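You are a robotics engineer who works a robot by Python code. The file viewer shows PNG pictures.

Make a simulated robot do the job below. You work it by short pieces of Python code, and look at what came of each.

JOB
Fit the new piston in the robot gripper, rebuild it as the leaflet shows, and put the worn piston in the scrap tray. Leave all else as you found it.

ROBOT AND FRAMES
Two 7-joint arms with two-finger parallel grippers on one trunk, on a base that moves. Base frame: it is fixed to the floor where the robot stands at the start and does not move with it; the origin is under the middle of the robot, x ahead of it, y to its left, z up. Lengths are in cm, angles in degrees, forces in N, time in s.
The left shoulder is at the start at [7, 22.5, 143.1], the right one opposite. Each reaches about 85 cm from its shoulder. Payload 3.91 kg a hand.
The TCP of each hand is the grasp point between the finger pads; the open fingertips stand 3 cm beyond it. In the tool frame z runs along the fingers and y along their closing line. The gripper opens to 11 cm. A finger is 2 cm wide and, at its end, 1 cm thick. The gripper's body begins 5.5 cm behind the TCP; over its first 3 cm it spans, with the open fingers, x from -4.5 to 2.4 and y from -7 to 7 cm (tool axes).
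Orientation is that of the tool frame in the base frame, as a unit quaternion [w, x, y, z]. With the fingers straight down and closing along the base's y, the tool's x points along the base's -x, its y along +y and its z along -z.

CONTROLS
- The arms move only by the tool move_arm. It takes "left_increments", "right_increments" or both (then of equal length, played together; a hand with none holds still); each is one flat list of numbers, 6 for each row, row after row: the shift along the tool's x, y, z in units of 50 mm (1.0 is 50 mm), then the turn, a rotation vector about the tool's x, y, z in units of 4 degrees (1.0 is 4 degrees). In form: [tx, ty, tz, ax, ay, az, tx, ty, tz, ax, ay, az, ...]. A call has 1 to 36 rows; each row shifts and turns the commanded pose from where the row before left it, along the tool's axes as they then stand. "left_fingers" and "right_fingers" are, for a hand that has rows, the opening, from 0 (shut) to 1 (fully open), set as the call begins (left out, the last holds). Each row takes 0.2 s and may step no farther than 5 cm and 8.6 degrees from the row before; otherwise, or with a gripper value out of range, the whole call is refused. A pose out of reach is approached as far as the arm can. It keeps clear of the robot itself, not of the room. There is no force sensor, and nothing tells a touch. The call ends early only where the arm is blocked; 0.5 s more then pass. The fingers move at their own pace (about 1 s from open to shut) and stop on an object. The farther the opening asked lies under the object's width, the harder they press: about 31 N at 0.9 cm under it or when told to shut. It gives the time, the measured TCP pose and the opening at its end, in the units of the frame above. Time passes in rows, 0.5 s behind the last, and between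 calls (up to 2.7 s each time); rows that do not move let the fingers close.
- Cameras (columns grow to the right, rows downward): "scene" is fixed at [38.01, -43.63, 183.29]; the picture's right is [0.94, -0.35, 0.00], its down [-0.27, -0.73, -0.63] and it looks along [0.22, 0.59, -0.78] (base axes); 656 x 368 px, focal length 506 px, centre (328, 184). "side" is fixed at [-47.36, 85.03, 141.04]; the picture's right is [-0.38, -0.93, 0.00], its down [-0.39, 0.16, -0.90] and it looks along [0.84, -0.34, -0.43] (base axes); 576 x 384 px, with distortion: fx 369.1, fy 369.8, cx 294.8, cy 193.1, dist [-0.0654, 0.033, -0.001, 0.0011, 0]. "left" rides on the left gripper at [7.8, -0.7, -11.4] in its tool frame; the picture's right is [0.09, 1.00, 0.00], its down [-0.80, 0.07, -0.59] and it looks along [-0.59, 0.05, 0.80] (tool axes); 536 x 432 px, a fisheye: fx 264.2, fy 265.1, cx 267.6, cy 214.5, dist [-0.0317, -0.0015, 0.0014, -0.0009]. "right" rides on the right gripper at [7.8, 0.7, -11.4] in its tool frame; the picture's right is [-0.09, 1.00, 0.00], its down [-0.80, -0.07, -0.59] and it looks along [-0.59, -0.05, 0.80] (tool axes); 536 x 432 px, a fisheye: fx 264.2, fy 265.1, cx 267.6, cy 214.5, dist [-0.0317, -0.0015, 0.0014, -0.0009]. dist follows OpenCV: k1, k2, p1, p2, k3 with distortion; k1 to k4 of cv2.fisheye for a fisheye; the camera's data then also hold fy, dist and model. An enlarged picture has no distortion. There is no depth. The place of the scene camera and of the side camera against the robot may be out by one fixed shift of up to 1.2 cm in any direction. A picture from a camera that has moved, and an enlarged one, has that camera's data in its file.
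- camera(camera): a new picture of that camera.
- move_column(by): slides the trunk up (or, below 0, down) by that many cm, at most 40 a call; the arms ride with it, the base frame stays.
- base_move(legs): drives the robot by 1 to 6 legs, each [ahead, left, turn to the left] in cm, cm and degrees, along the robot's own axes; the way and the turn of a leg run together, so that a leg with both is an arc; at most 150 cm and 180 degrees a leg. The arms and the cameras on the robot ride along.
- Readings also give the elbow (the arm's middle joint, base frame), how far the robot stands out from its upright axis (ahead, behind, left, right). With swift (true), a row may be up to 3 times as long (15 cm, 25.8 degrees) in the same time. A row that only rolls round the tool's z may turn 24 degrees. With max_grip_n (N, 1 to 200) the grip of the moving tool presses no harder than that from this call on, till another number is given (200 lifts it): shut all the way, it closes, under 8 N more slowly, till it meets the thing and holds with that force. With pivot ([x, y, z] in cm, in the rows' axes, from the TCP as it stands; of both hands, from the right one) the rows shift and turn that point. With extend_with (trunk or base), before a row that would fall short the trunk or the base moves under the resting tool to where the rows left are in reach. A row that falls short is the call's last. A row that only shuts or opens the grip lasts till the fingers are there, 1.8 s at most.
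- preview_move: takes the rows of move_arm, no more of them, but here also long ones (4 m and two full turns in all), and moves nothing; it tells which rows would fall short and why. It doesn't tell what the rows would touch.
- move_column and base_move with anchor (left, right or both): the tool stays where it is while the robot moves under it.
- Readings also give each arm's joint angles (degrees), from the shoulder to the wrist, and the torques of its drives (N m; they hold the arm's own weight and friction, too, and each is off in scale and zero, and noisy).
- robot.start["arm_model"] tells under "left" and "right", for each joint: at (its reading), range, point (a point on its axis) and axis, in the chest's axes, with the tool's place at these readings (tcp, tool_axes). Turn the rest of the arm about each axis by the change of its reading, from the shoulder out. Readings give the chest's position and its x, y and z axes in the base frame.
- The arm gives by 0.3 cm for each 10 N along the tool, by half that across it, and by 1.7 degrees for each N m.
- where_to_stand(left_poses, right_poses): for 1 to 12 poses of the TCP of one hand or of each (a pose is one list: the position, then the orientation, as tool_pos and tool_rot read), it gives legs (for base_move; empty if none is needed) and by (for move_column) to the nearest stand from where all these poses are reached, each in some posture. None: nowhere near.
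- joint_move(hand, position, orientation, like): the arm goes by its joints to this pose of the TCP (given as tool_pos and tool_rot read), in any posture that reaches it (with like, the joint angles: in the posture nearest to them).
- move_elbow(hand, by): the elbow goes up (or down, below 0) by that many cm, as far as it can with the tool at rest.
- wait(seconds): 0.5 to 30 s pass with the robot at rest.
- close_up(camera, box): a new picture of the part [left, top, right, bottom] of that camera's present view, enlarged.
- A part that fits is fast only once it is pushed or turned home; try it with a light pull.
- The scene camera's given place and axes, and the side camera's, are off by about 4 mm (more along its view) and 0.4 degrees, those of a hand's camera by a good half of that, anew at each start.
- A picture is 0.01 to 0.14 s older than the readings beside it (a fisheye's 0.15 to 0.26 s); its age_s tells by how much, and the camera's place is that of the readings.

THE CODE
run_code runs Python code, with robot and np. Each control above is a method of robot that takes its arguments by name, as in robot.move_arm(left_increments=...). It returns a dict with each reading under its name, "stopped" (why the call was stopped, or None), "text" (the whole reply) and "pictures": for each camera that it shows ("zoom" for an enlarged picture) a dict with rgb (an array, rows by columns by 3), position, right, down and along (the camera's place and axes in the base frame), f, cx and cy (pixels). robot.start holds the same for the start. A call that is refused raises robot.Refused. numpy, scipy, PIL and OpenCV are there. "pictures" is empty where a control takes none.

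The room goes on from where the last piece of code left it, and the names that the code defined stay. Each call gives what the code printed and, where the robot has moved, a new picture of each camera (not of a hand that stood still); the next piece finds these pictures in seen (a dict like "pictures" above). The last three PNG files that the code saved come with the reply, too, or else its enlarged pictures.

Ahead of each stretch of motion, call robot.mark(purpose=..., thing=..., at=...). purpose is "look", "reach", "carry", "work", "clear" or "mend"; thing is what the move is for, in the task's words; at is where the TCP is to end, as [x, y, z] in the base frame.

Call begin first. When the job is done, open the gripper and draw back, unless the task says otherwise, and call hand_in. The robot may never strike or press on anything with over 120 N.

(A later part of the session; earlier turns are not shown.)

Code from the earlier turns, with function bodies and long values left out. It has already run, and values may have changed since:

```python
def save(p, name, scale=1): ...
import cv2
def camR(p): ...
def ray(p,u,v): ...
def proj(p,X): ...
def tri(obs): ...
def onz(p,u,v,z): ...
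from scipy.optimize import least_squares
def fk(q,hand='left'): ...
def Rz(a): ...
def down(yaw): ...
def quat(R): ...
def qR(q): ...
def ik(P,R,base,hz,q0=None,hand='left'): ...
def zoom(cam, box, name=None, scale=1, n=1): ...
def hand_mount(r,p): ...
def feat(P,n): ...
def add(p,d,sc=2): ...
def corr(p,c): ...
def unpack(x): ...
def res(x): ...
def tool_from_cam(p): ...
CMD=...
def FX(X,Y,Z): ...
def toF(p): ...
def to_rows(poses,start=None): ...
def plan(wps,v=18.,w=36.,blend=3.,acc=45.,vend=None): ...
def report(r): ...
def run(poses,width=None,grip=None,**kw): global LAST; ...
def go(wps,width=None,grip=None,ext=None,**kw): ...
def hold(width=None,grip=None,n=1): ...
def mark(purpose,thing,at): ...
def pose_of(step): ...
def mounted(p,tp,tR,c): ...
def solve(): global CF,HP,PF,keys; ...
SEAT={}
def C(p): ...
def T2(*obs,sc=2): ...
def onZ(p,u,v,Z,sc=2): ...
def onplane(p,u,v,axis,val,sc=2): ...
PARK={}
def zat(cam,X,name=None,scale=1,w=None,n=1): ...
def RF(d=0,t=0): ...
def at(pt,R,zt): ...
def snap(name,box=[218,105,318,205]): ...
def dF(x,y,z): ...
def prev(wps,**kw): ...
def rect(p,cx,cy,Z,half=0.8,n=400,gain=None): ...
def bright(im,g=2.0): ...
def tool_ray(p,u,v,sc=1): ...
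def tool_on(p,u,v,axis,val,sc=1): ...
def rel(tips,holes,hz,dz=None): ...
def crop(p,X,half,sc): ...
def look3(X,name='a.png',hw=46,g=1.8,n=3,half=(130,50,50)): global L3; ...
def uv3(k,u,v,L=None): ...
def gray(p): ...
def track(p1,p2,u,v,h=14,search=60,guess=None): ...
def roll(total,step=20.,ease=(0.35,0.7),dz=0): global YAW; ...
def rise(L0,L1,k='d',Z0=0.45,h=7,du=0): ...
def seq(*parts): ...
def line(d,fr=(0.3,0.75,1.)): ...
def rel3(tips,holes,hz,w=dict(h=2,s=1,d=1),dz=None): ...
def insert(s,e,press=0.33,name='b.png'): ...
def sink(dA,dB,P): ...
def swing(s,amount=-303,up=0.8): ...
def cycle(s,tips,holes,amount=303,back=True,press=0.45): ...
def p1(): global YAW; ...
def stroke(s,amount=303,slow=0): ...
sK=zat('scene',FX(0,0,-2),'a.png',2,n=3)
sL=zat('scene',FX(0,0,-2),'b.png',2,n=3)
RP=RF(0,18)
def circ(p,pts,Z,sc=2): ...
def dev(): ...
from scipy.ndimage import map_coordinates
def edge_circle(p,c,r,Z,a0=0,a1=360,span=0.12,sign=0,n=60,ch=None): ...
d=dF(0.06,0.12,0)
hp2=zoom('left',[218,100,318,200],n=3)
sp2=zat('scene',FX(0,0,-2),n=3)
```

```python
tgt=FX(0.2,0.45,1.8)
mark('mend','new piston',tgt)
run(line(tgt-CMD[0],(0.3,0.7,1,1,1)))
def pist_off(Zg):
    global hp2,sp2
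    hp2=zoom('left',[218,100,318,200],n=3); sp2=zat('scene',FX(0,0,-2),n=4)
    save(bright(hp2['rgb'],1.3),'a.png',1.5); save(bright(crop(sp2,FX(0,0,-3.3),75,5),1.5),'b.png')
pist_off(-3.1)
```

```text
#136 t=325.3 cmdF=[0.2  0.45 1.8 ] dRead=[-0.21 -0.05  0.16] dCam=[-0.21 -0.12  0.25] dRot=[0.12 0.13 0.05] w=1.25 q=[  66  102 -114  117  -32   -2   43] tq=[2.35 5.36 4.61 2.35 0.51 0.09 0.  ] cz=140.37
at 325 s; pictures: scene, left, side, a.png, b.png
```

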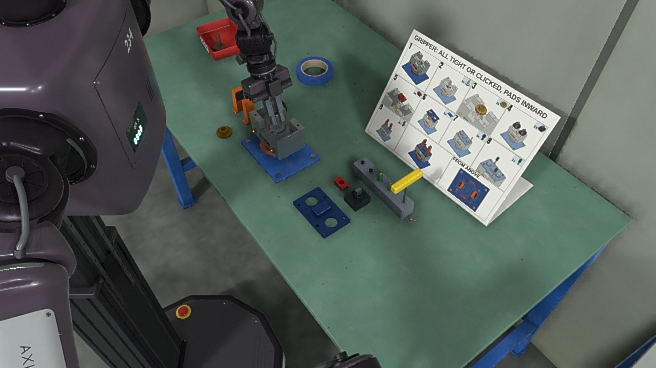

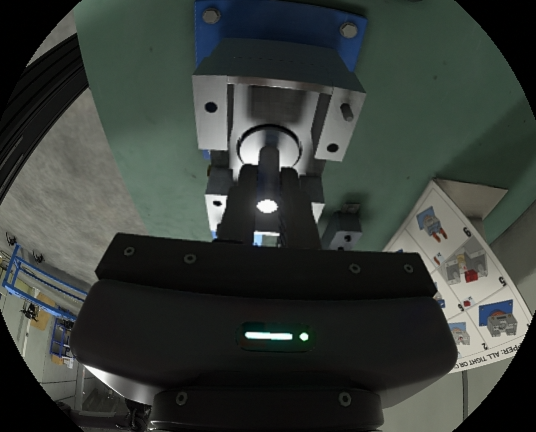

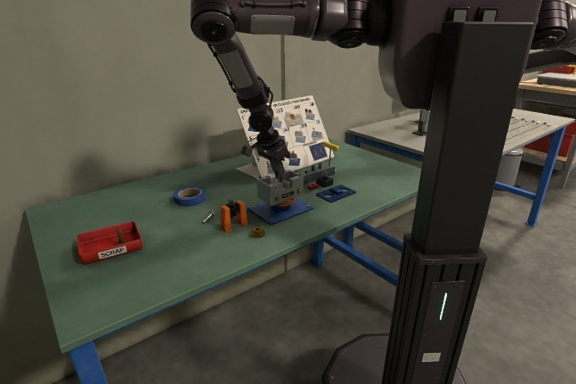

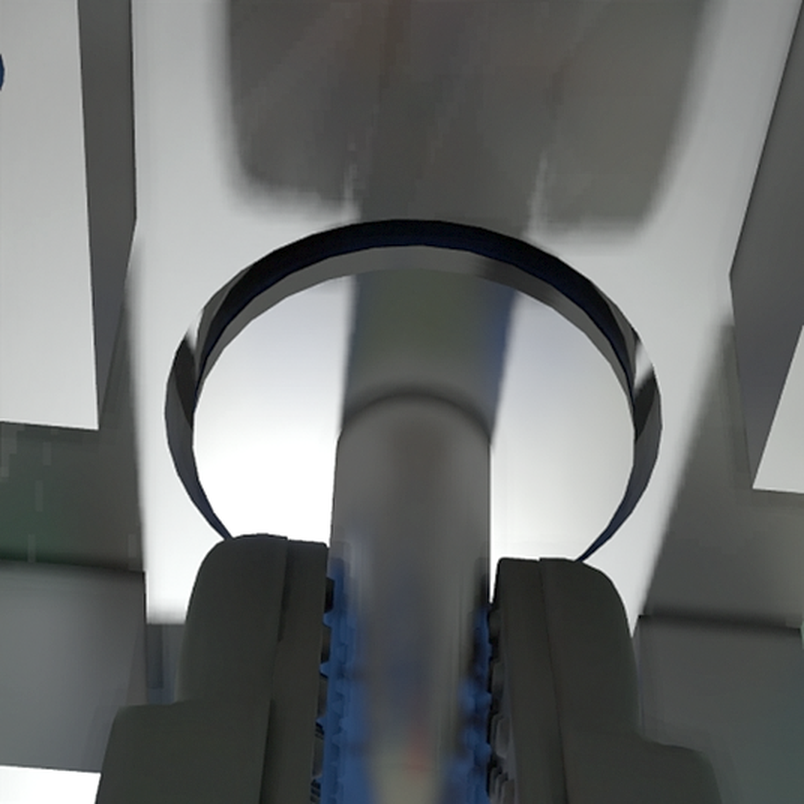

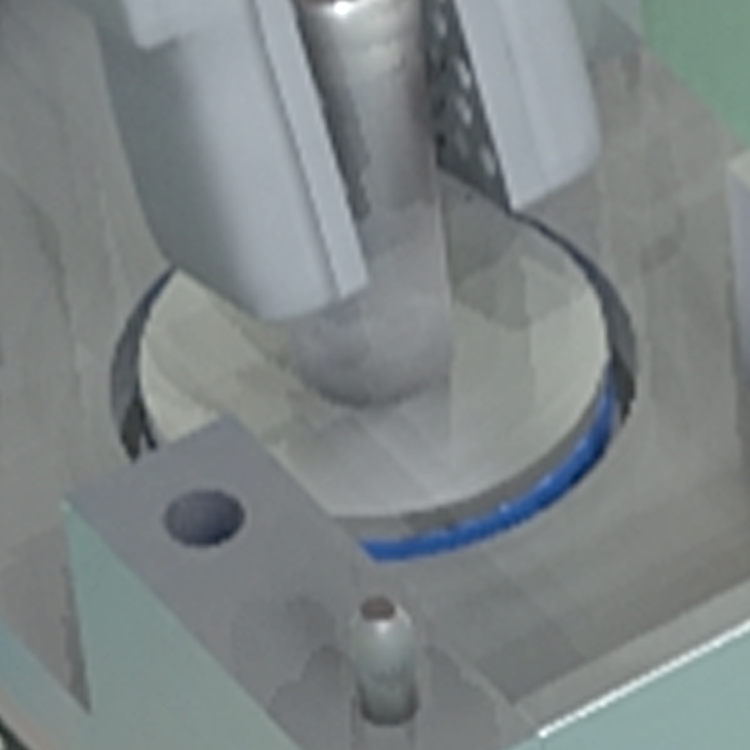

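```python
S=lambda u,v:tuple(proj(C(sp2),FX(0,0,-3.3))[0]+(np.array([u,v])-375)/5)
b=circ(hp2,[(166,415),(212,299),(296,242),(408,219),(535,247),(628,320),(662,420),(631,510),(215,530)],-3.3,1.5)
b2=circ(sp2,[S(112,385),S(150,290),S(560,242),S(637,370),S(560,505),S(400,560)],-3.3,1)
for Zd in (-2.95,-3.0,-3.05,-3.1,-3.15):
    dd=circ(hp2,[(193,445),(225,350),(310,290),(415,268),(520,294),(605,360),(634,450),(228,538),(582,556)],Zd,1.5)
    d2=circ(sp2,[S(139,350),S(176,268),S(540,228),S(609,340),S(540,465),S(400,515),S(165,438)],Zd,1)
    print(Zd,dd[1:],dd[0]-b[0],d2[1:],d2[0]-b2[0])
print(b,b2)
```

```text
-2.95 (1.982, 0.026) [0.   0.03] (2.006, 0.024) [ 0.   -0.04]
-3.0 (1.99, 0.026) [ 0.01 -0.01] (2.007, 0.024) [0.03 0.  ]
-3.05 (1.997, 0.026) [ 0.01 -0.06] (2.008, 0.024) [0.05 0.05]
-3.1 (2.005, 0.026) [ 0.01 -0.1 ] (2.009, 0.024) [0.08 0.09]
-3.15 (2.012, 0.026) [ 0.01 -0.14] (2.011, 0.024) [0.1  0.14]
(array([ 0.19, -0.04]), 2.243, 0.013) (array([-0.01, -0.02]), 2.239, 0.032)
at 325 s; pictures: none, as the robot has not moved
```

```python
mark('work','new piston',CMD[0]-[0,0,2.9])
run(line([0,0,-0.8],(0.15,0.35,0.55,0.8,1,1)))
if dev()[2]<0.36:
    run(line([0,0,-1.9],(0.15,0.35,0.55,0.72,0.85,0.94,1,1,1)))
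pist_off(0)
```

```text
#137 t=326.6 cmdF=[0.2  0.45 1.  ] dRead=[-0.21 -0.11  0.12] dCam=[-0.09 -0.08  0.17] dRot=[0.09 0.02 0.05] w=1.25 q=[  66  100 -115  116  -30   -2   43] tq=[1.51 5.55 4.63 2.56 0.59 0.2  0.05] cz=140.37 
#138 t=328.5 cmdF=[ 0.2   0.45 -0.9 ] dRead=[-0.27 -0.07  0.43] dCam=[-0.21 -0.07  0.32] dRot=[0.04 0.15 0.09] w=1.25 q=[  64   98 -116  114  -27   -2   43] tq=[ 1.4   5.97  3.71  1.58  0.14 -0.24 -0.06] cz=140.51
at 329 s; pictures: scene, left, side, a.png, b.png
```

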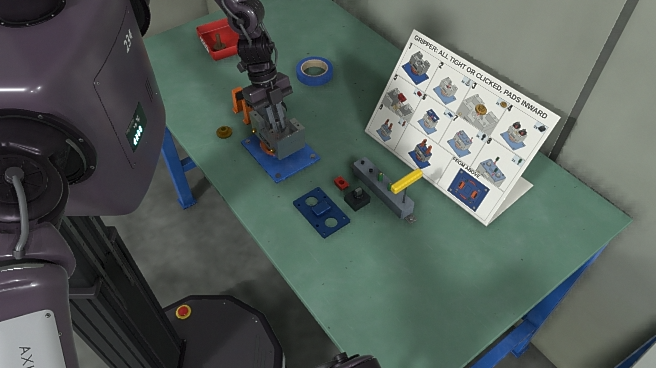

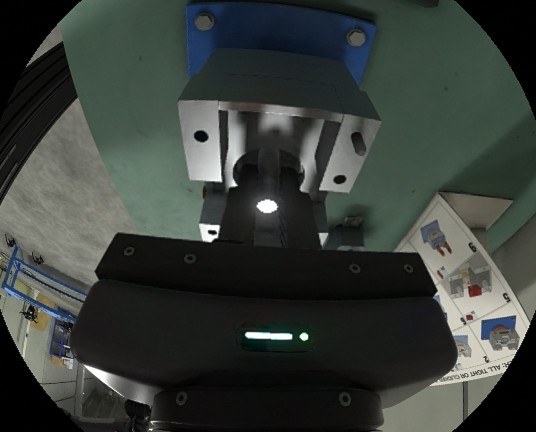

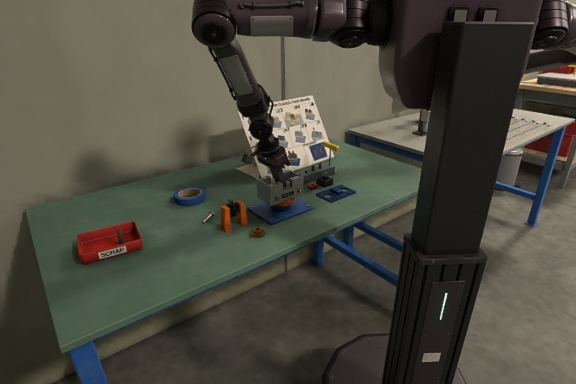

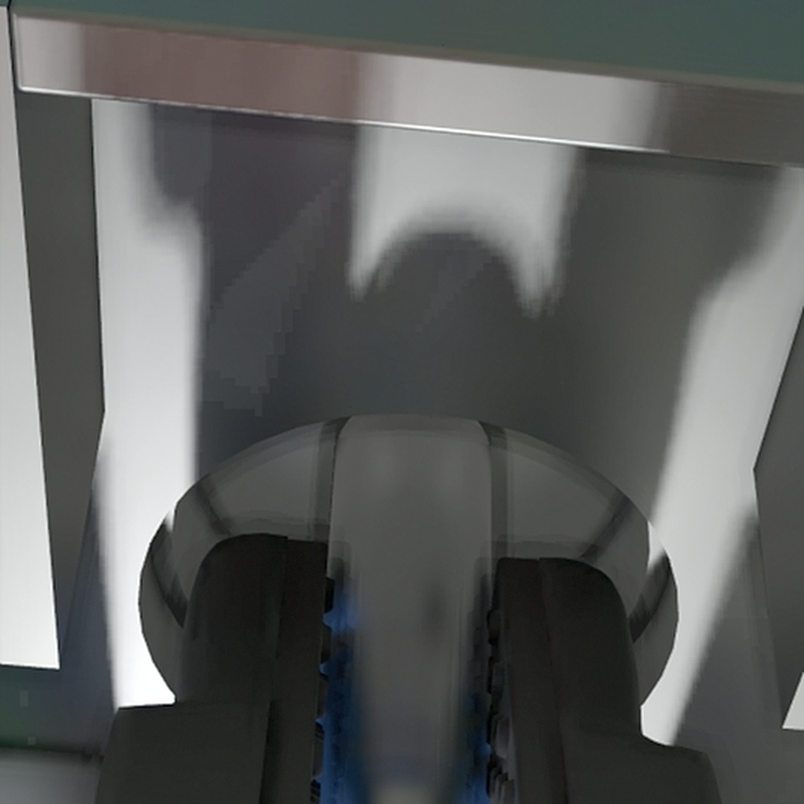

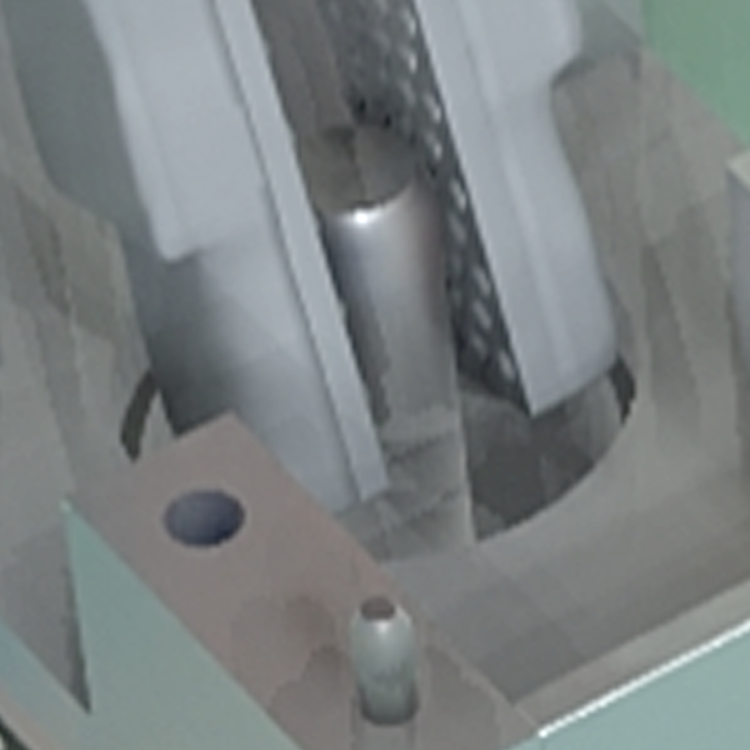

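```python
S=lambda u,v:tuple(proj(C(sp2),FX(0,0,-3.3))[0]+(np.array([u,v])-375)/5)
print('new rod top',onplane(sp2,*S(356,168),1,0,1),'old',onplane(sK,659,333,1,0),onplane(sL,660,331,1,0))
mark('work','new piston',CMD[0]-[0,0,0.3])
run(line([0,0,-0.3],(0.5,1,1))+line([0,0,0.25],(0.3,1)))
mark('clear','new piston',CMD[0]+[0,0,3])
hold(width=2.0)
tgt=PARK['cap'][0]
wps=[(CMD[0]+[0,0,2.8],RP,8),(FX(-0.5,2,5.3),RF(0,14),12),(FX(-8.2,14.5,4.5),RF(0,2)),(tgt+[0,0,2.6],RF()),(tgt+[0,0,1.9],RF(),6)]
kw=dict(blend=[0,1,3.5,0])
assert prev(wps,**kw)
mark('reach','brass cap',tgt)
run(plan(wps,**kw)+[(wps[-1][0],RF())]*2)
hq=zoom('left',[218,110,318,210],n=2); save(bright(hq['rgb'],1.4),'a.png',1)
sN=zat('scene',FX(0,0,-2),'b.png',2,n=3)
dN=zat('side',FX(2,6,-4),n=3)
```

```text
new rod top [ 0.05  0.   -0.89] old [ 0.03  0.   -0.89] [ 0.05  0.   -0.85]
#139 t=329.7 cmdF=[ 0.2   0.45 -0.65] dRead=[-0.26 -0.08  0.19] dCam=[-0.2  -0.08  0.08] dRot=[0.04 0.23 0.09] w=1.25 q=[  64   98 -116  114  -27   -2   43] tq=[ 1.77  6.53  4.75  2.24  0.47 -0.11 -0.06] cz=140.52 
#140 t=330.5 cmdF=[ 0.2   0.45 -0.65] dRead=[-0.25 -0.05  0.18] dCam=[-0.19 -0.04  0.08] dRot=[0.03 0.23 0.09] w=1.96 q=[  64   98 -116  114  -27   -2   43] tq=[ 1.48  5.43  3.93  2.02  0.46  0.04 -0.04] cz=140.54 
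every row is in reach
#141 t=333.6 cmdF=[-8.5  15.   -6.55] dRead=[-0.28  0.16  0.23] dCam=[-0.17 -0.11  0.22] dRot=[-0.13 -0.09  0.19] w=1.96 q=[  52   98 -129  110  -14  -14   35] tq=[-0.68  8.59  1.53  2.48 -0.05 -0.2  -0.01] cz=140.53
at 334 s; pictures: scene, left, side, a.png, b.png
```

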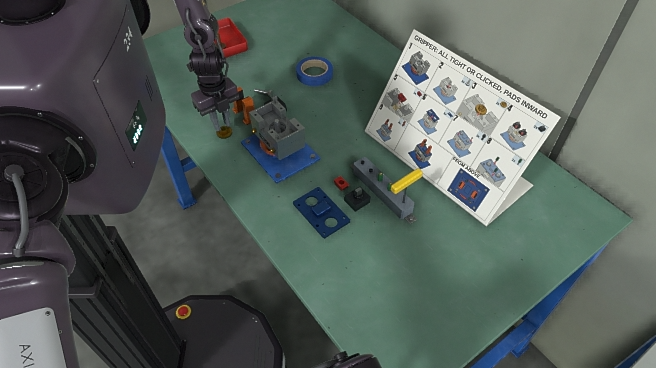

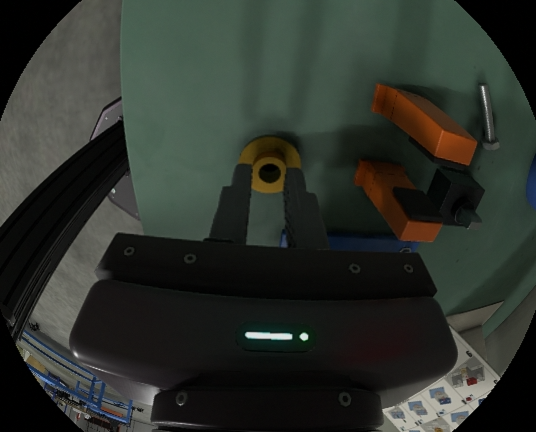

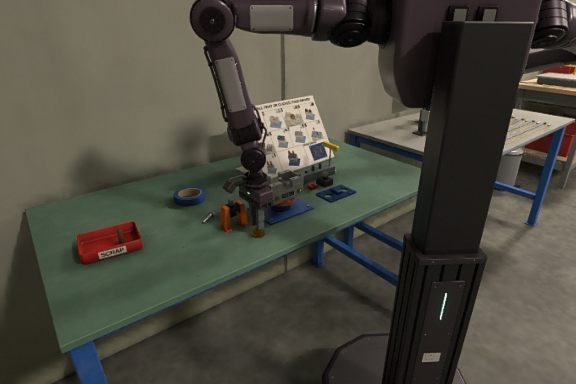

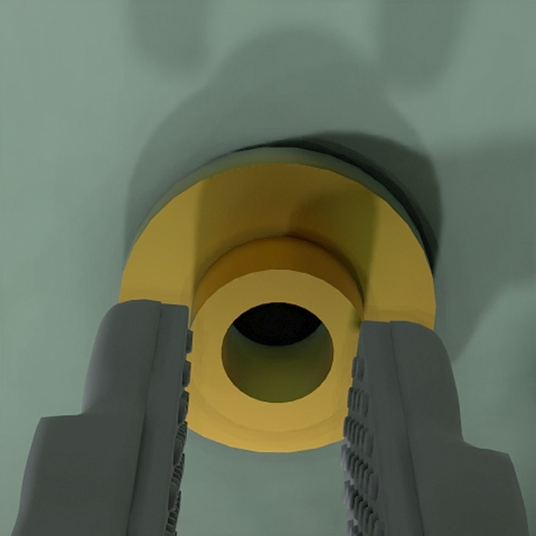

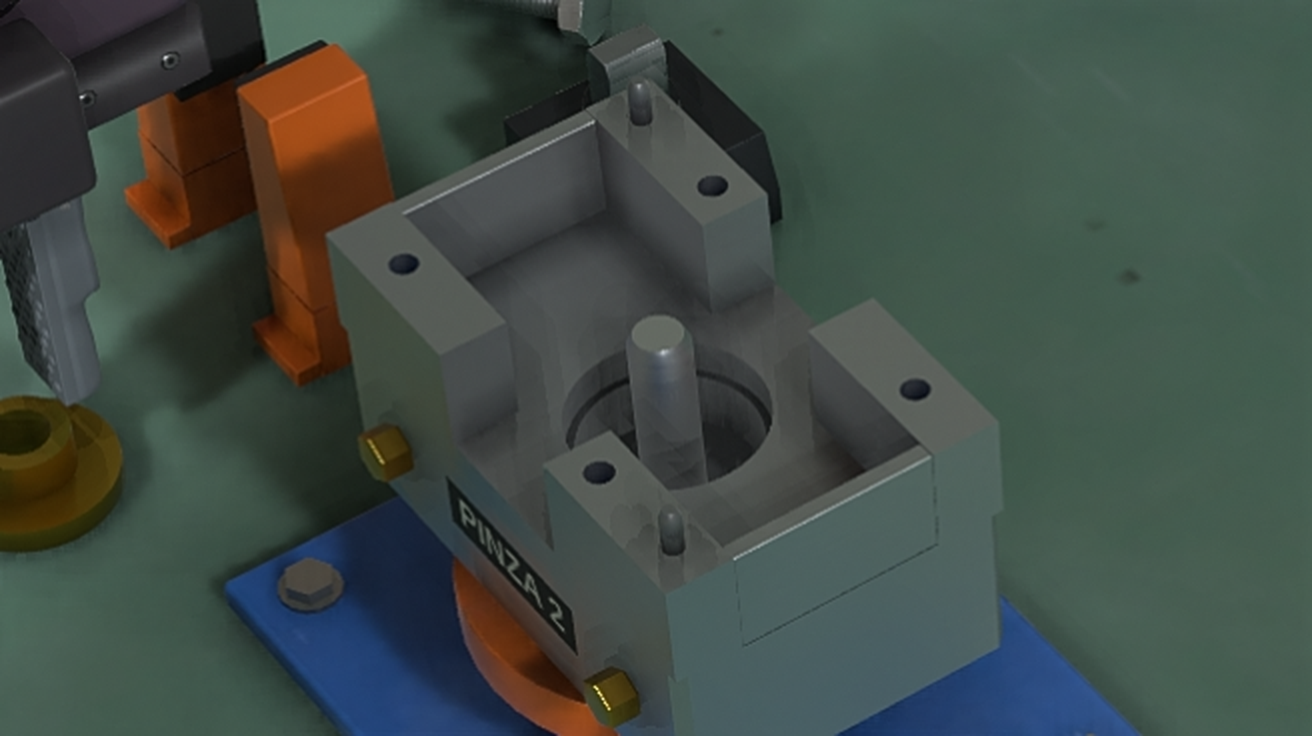

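```python
pt=tool_on(hq,277,352,2,-6.55+0.22+10.7); print(pt)
tgt=PARK['cap'][0]+dF(pt[1],pt[0],-0.05)
mark('reach','brass cap',tgt)
run([(CMD[0],RF())]*2+plan([(tgt,RF())],v=3.5),width=3.4)
hold(width=0)
tgt=SEAT['cap']['cmd'][0]+dF(0.03,0,3.6)
wps=[(CMD[0]+[0,0,2],RF(),8),(FX(-8,14.5,5.2),RF()),(tgt+[0,0,2.0],RF()),(tgt,RF(),5)]
kw=dict(blend=[0,3.5,1.0])
assert prev(wps,**kw)
mark('carry','brass cap',tgt)
run(plan(wps,**kw)+[(tgt,RF())]*2)
hq=zoom('left',[218,130,318,230],n=3); save(bright(hq['rgb'],1.4),'a.png',1.5)
sq=zat('scene',FX(0,0,-1),n=3); dq=zat('side',FX(0,0,-1),n=3)
save(np.hstack([bright(crop(sq,FX(0,0,0),75,4),1.5),bright(crop(dq,FX(0,0,0),75,4),1.5)]),'b.png')
```

```text
[-0.29  0.14  4.37]
#142 t=335.6 cmdF=[-8.36 14.71 -8.5 ] dRead=[-0.27  0.03  0.15] dCam=[-0.3   0.04  0.22] dRot=[-0.14 -0.03  0.1 ] w=3.38 q=[  51   93 -130  106  -11  -14   37] tq=[-1.19  9.27  1.26  2.28 -0.02 -0.01  0.02] cz=140.53 
#143 t=336.4 cmdF=[-8.36 14.71 -8.5 ] dRead=[-0.33  0.13  0.17] dCam=[-0.17 -0.02  0.14] dRot=[0.03 0.01 0.25] w=2.34 q=[  51   93 -130  107  -11  -14   37] tq=[-0.11  9.38  0.68  2.18  0.06 -0.16  0.  ] cz=140.53 
every row is in reach
#144 t=339.7 cmdF=[0.2  0.04 3.35] dRead=[-0.25  0.03  0.25] dCam=[-0.11  0.01  0.33] dRot=[-0.14  0.04  0.14] w=2.33 q=[ 54  92 -93 120 -54 -17  59] tq=[ 3.79  8.19  5.5   2.19  0.05 -0.13 -0.03] cz=140.82
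at 340 s; pictures: scene, left, side, a.png, b.png
```

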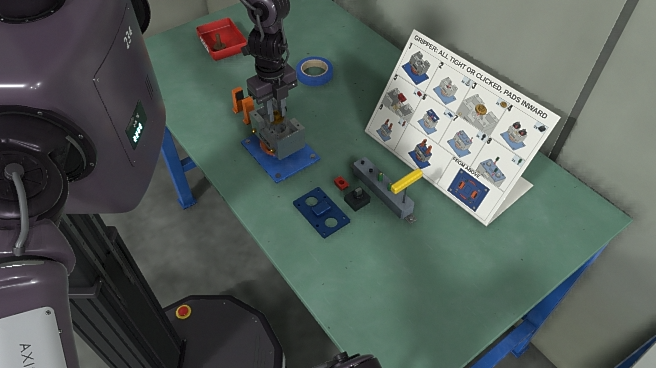

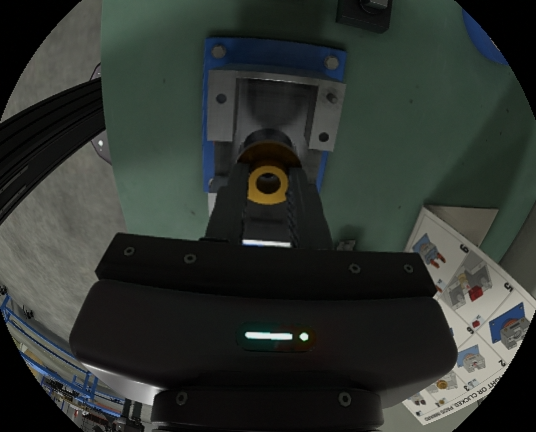

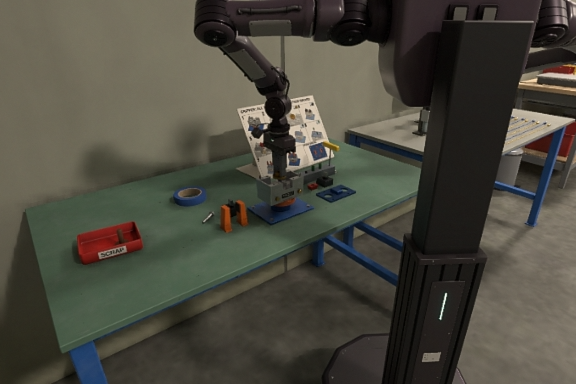

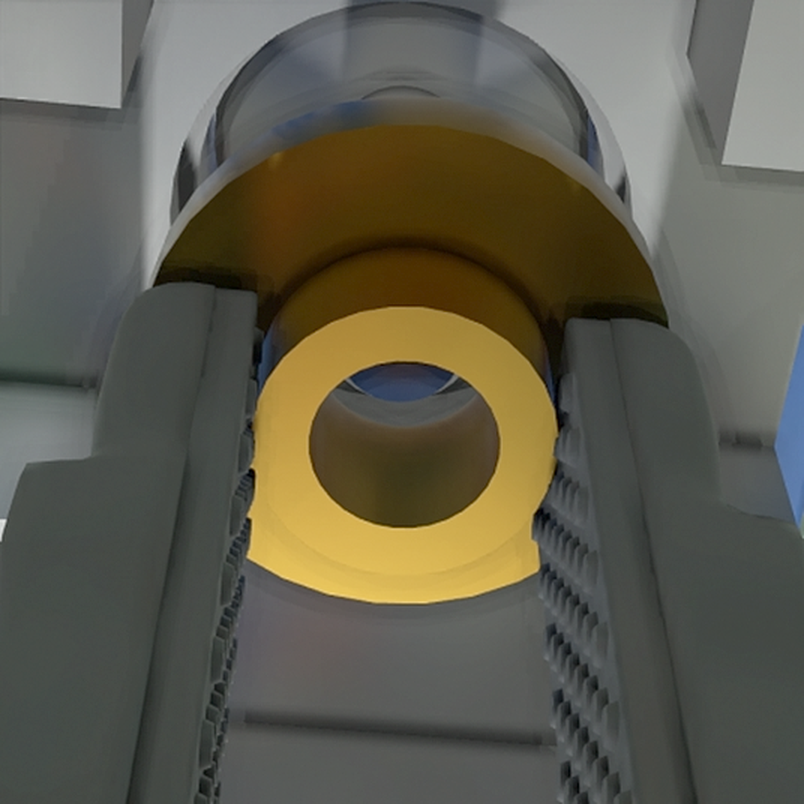

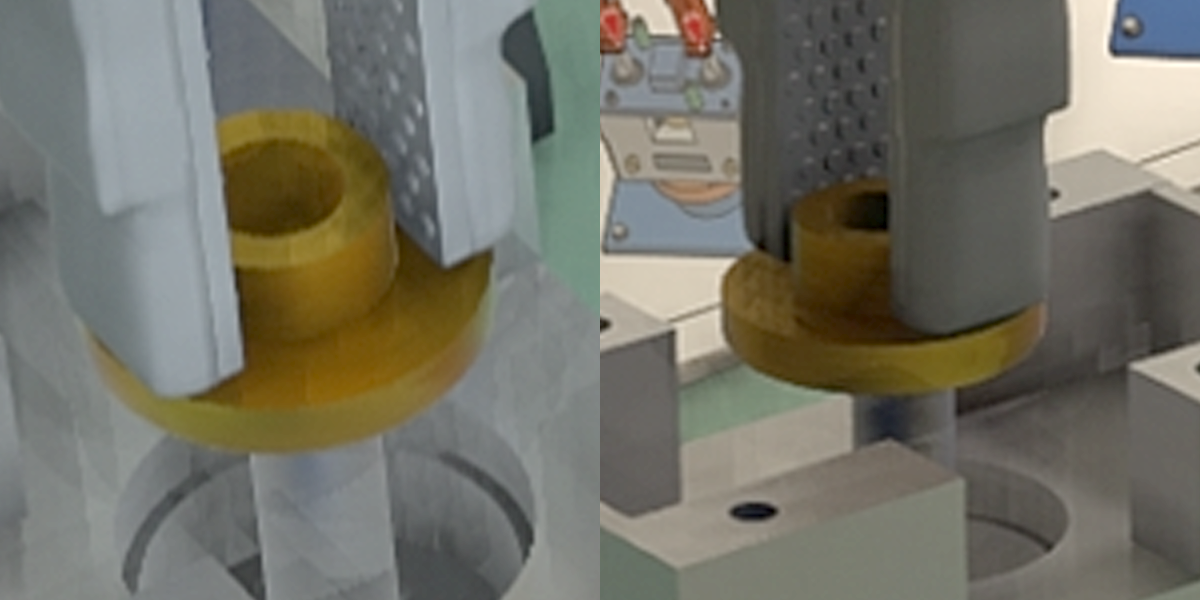

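```python
def CU(p,X,half,sc,u,v,i=0): return tuple(proj(C(p),X)[0]+(np.array([u-i*2*half*sc,v])-half*sc)/sc)
X0=FX(0,0,0)
hub=T2((sq,*CU(sq,X0,75,4,276,187)),(dq,*CU(dq,X0,75,4,880,210,1)),sc=1); print('hub top',hub)
print('flange by side',onplane(dq,*CU(dq,X0,75,4,885,290,1),0,hub[0][0],1),'rod by side',onplane(dq,*CU(dq,X0,75,4,905,420,1),0,0,1))
Zh=hub[0][2]
print('hand hub',circ(hq,[(309,443),(336,386),(404,361),(472,385),(500,443),(470,504),(404,527),(338,503)],Zh,1.5))
print('hand bore',circ(hq,[(172,190),(205,95),(290,25),(400,2),(520,27),(605,105),(633,200)],-3.3,1.5))
print('rod top',T2((sN,657.5,333),(dN,793,240)))
```

```text
hub top (array([0.03, 0.28, 1.38]), [0.0, 0.0])
flange by side [0.03 0.23 0.2 ] rod by side [ 0.   -0.04 -1.78]
hand hub (array([0.2 , 0.29]), 0.738, 0.003)
hand bore (array([ 0.2 , -0.01]), 2.259, 0.035)
rod top (array([-0.01, -0.  , -0.85]), [0.01, 0.01])
at 340 s; pictures: none, as the robot has not moved
```

```python
d=dF(-0.02,-0.28,0)
mark('carry','brass cap',CMD[0]+d-[0,0,3.9])
run([(CMD[0]+d*0.7-[0,0,0.1],RF()),(CMD[0]+d-[0,0,0.35],RF()),(CMD[0]+d-[0,0,0.7],RF()),(CMD[0]+d-[0,0,1.1],RF())]+[(CMD[0]+d-[0,0,1.4],RF())]*2)
assert dev()[2]<0.42
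run(line([0,0,-1.5],(0.25,0.55,0.85,1,1,1)))
hq=zoom('left',[218,130,318,230],n=3); save(bright(hq['rgb'],1.4),'a.png',1.5)
sq=zat('scene',FX(0,0,-1),n=3); save(bright(crop(sq,FX(0,0,-3),75,4),1.5),'b.png')
```

```text
#145 t=341.2 cmdF=[ 0.18 -0.24  1.95] dRead=[-0.21 -0.01  0.18] dCam=[-0.26  0.02  0.13] dRot=[-0.1   0.1   0.15] w=2.33 q=[ 53  90 -94 118 -52 -18  58] tq=[ 3.9   7.05  5.15  2.26  0.06  0.04 -0.03] cz=140.82 
#146 t=342.4 cmdF=[ 0.18 -0.24  0.45] dRead=[-0.12 -0.06  0.16] dCam=[-0.18 -0.13  0.34] dRot=[-0.16  0.08  0.14] w=2.33 q=[ 51  89 -95 116 -50 -19  58] tq=[ 4.47  7.73  5.34  2.93 -0.06 -0.08 -0.03] cz=140.82
at 342 s; pictures: scene, left, side, a.png, b.png
```

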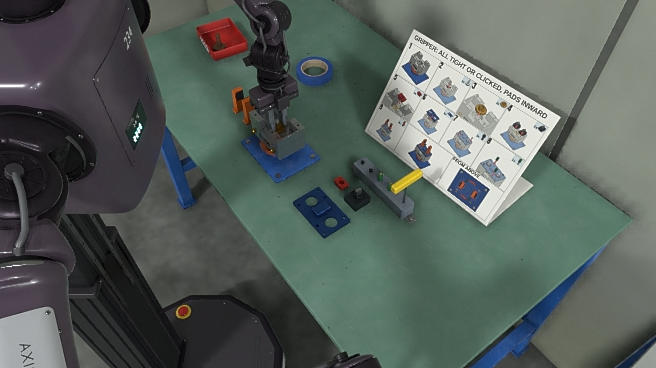

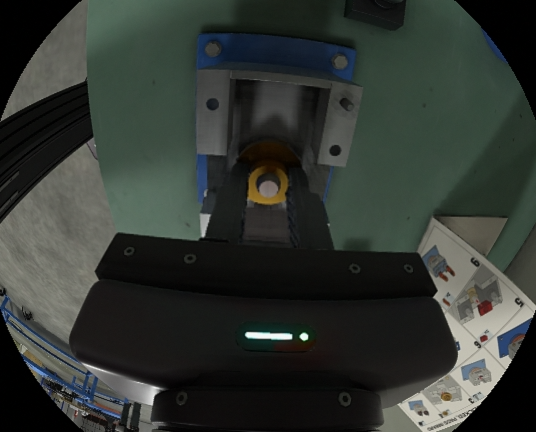

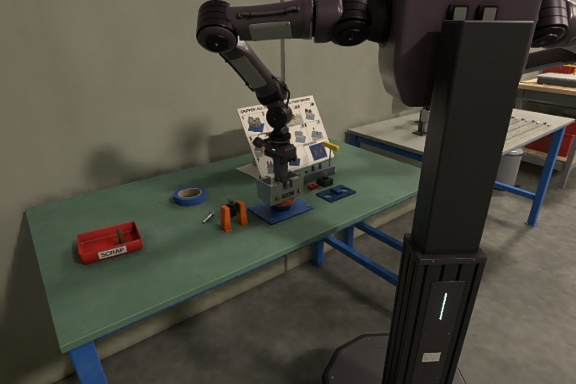

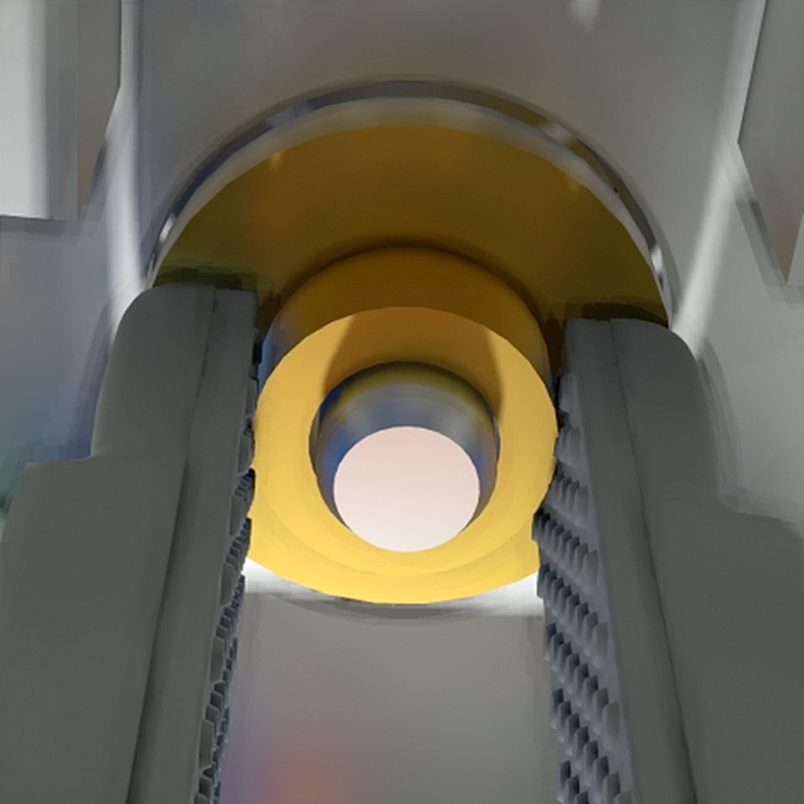

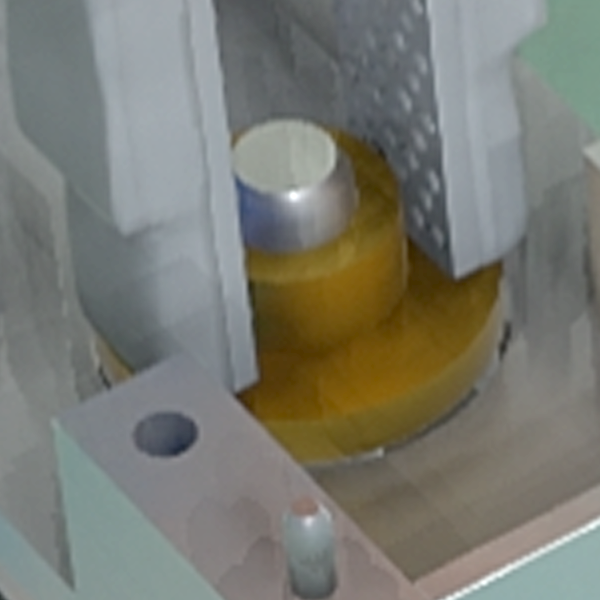

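```python
mark('work','brass cap',CMD[0]-[0,0,1.3])
run(line([0,0,-0.8],(0.2,0.45,0.75,1,1)))
if dev()[2]<0.42: run(line([0,0,-0.55],(0.4,0.8,1,1,1)))
hq=zoom('left',[218,130,318,230],n=3); save(bright(np.hstack([SEAT['cap']['h']['rgb'],hq['rgb']]),1.4),'a.png',1)
sq=zat('scene',FX(0,0,1),n=3); save(np.hstack([bright(crop(p,FX(0,0,-3),75,4),1.5) for p in (SEAT['cap']['s'],sq)]),'b.png')
```

```text
#147 t=343.5 cmdF=[ 0.18 -0.24 -0.35] dRead=[-0.23 -0.11  0.23] dCam=[-0.18 -0.04  0.17] dRot=[-0.05  0.04  0.07] w=2.33 q=[ 51  88 -95 115 -48 -19  57] tq=[ 3.89  7.97  4.99  2.41  0.06 -0.11 -0.09] cz=140.82 
#148 t=344.6 cmdF=[ 0.18 -0.24 -0.9 ] dRead=[-0.23 -0.11  0.78] dCam=[-0.18 -0.04  0.71] dRot=[ 0.01 -0.06  0.1 ] w=2.33 q=[ 50  87 -95 115 -49 -19  57] tq=[ 2.01  5.75  2.77  1.48  0.47  0.05 -0.02] cz=140.73
at 345 s; pictures: scene, left, side, a.png, b.png
```

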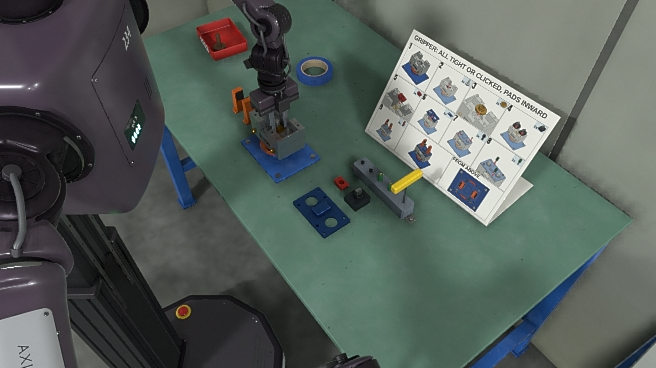

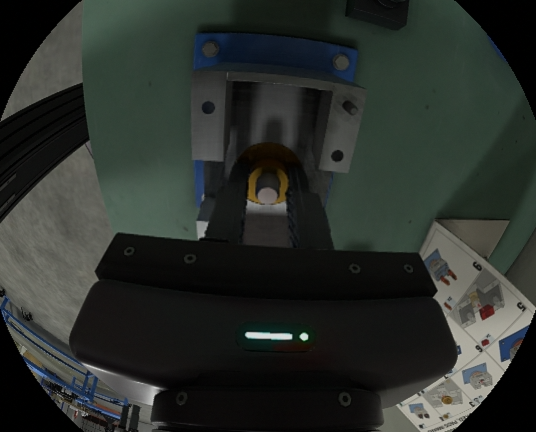

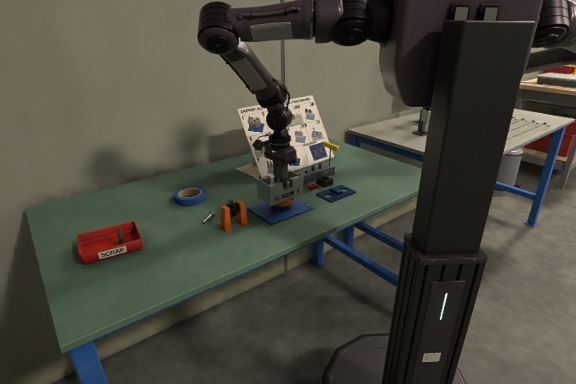

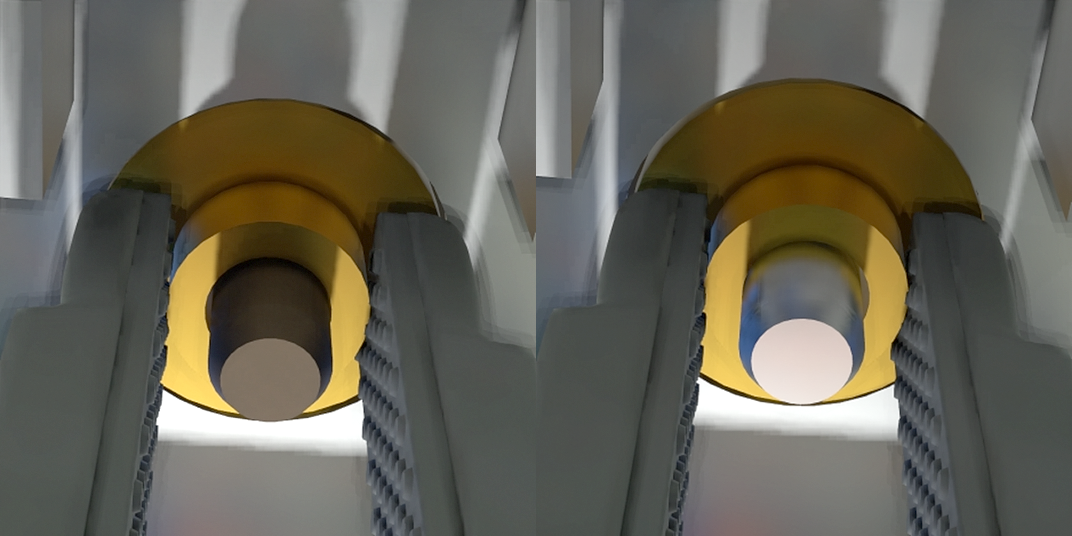

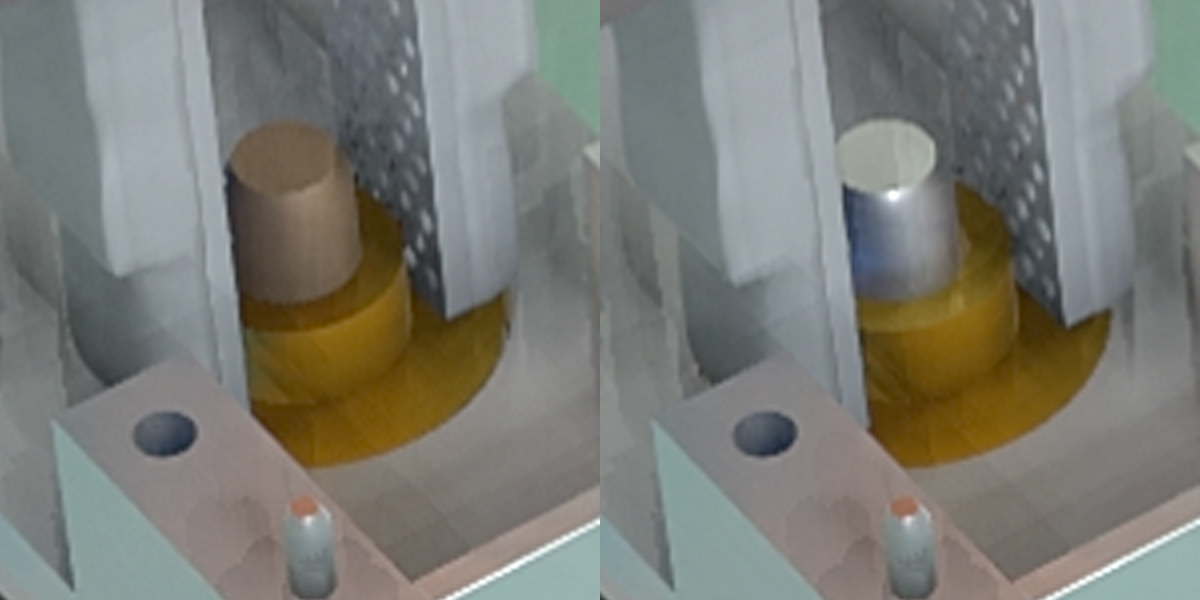

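```python
def zrise(p0,p1,Xf,h=10):
    u,v=proj(C(p0),FX(*Xf))[0]; u2,v2,q=track(p0,p1,u,v,h=h,search=14); ax=0 if p0['cam']=='side' else 1
    return np.round(onplane(p1,u2,v2,ax,Xf[ax],1)-np.array(Xf),3),round(q,2)
mark('work','brass cap',CMD[0]+[0,0,0.9])
run(line([0,0,0.92],(0.35,0.65,0.85,1,1,1)))
sq2=zat('scene',FX(0,0,1),n=3); hq2=zoom('left',[218,130,318,230],n=2)
print('hub',zrise(sq,sq2,(0.2,-1.0,-2.4)),'finger',zrise(sq,sq2,(1.3,-1.2,-3.0)))
save(np.hstack([bright(crop(p,FX(0,0,-3),75,4),1.5) for p in (sq,sq2)]),'b.png')
```

```text
#149 t=345.9 cmdF=[ 0.18 -0.24  0.02] dRead=[-0.16 -0.06  0.24] dCam=[-0.11 -0.06  0.19] dRot=[-0.14  0.07  0.08] w=2.33 q=[ 51  88 -95 116 -49 -19  57] tq=[ 4.37  7.6   4.72  2.58  0.05 -0.04  0.03] cz=140.92 
hub (array([-0.02,  0.  ,  0.27]), 0.98) finger (array([-0.02, -0.  ,  0.26]), 0.99)
at 346 s; pictures: scene, side, b.png
```

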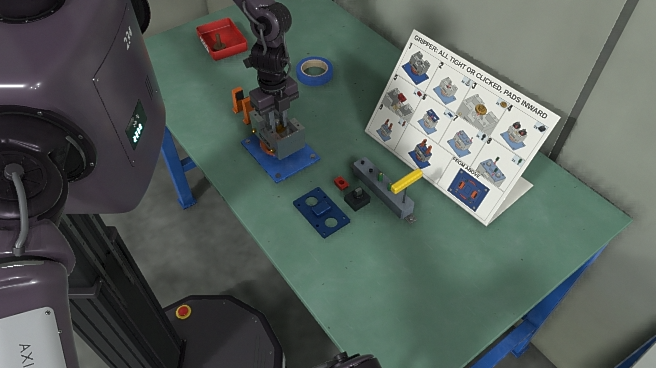

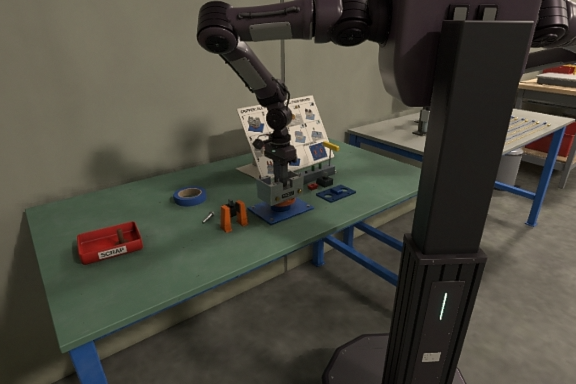

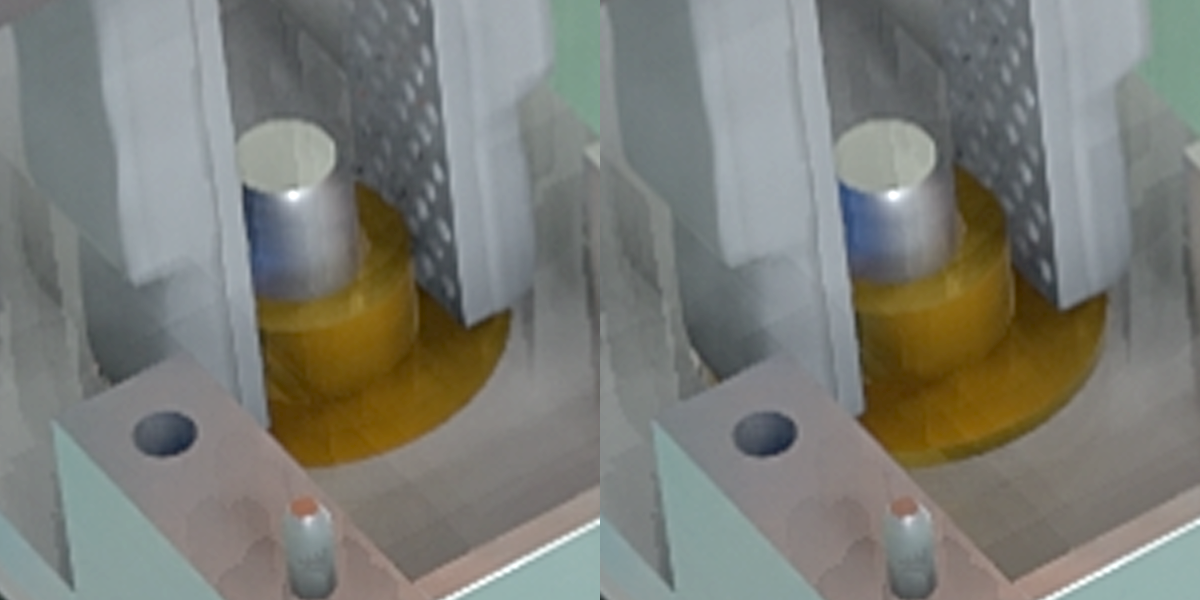

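```python
mark('work','brass cap',CMD[0]-[0,0,0.5])
run(line([0,0,-0.55],(0.4,0.8,1,1)))
mark('clear','brass cap',CMD[0]+[0,0,3])
hold(width=3.3)
tgt=PARK['jawL'][0]
wps=[(CMD[0]+[0,0,3],RF(),8),(FX(0.3,0.2,5.4),RF(),12),(FX(8,14.5,4.8),RF()),(tgt+[0,0,3],RF()),(tgt+[0,0,2.0],RF(),6)]
kw=dict(blend=[0,1,3.5,0])
assert prev(wps,**kw)
mark('reach','left jaw',tgt)
run(plan(wps,**kw)+[(wps[-1][0],RF())]*2)
hq=zoom('left',[188,100,348,260],n=2); save(bright(hq['rgb'],1.6),'a.png',1.5)
sO=zat('scene',FX(0,0,-2),n=3); print('cap against its old seat',zrise(sK,sO,(0.2,-1.0,-2.4)))
save(np.hstack([bright(crop(p,FX(0,0,-3),75,3),1.5) for p in (sK,sO)]),'b.png')
```

```text
#150 t=346.8 cmdF=[ 0.18 -0.24 -0.53] dRead=[-0.25  0.1   0.38] dCam=[-0.21 -0.08  0.44] dRot=[-0.16  0.01  0.13] w=2.33 q=[ 50  88 -95 115 -48 -19  57] tq=[ 3.6   6.89  3.78  1.87 -0.09  0.26  0.07] cz=140.81 
#151 t=347.7 cmdF=[ 0.18 -0.24 -0.53] dRead=[-0.07 -0.06  0.5 ] dCam=[ 0.19 -0.12  0.45] dRot=[-0.1  -0.07  0.09] w=3.28 q=[ 50  87 -95 115 -49 -19  57] tq=[ 1.37  5.63  2.27  3.2  -0.41  0.68  0.02] cz=140.8 
every row is in reach
#152 t=350.7 cmdF=[ 8.   14.5  -3.68] dRead=[-0.22 -0.1   0.2 ] dCam=[-0.15  0.01  0.17] dRot=[-0.09  0.18  0.06] w=3.32 q=[ 46  92 -98  91 -38   1  36] tq=[ 2.8  10.86  4.56  0.31  0.12 -0.19  0.05] cz=140.42 
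cap against its old seat (array([0.07, 0.  , 0.11]), 0.6)
at 351 s; pictures: scene, left, side, a.png, b.png
```

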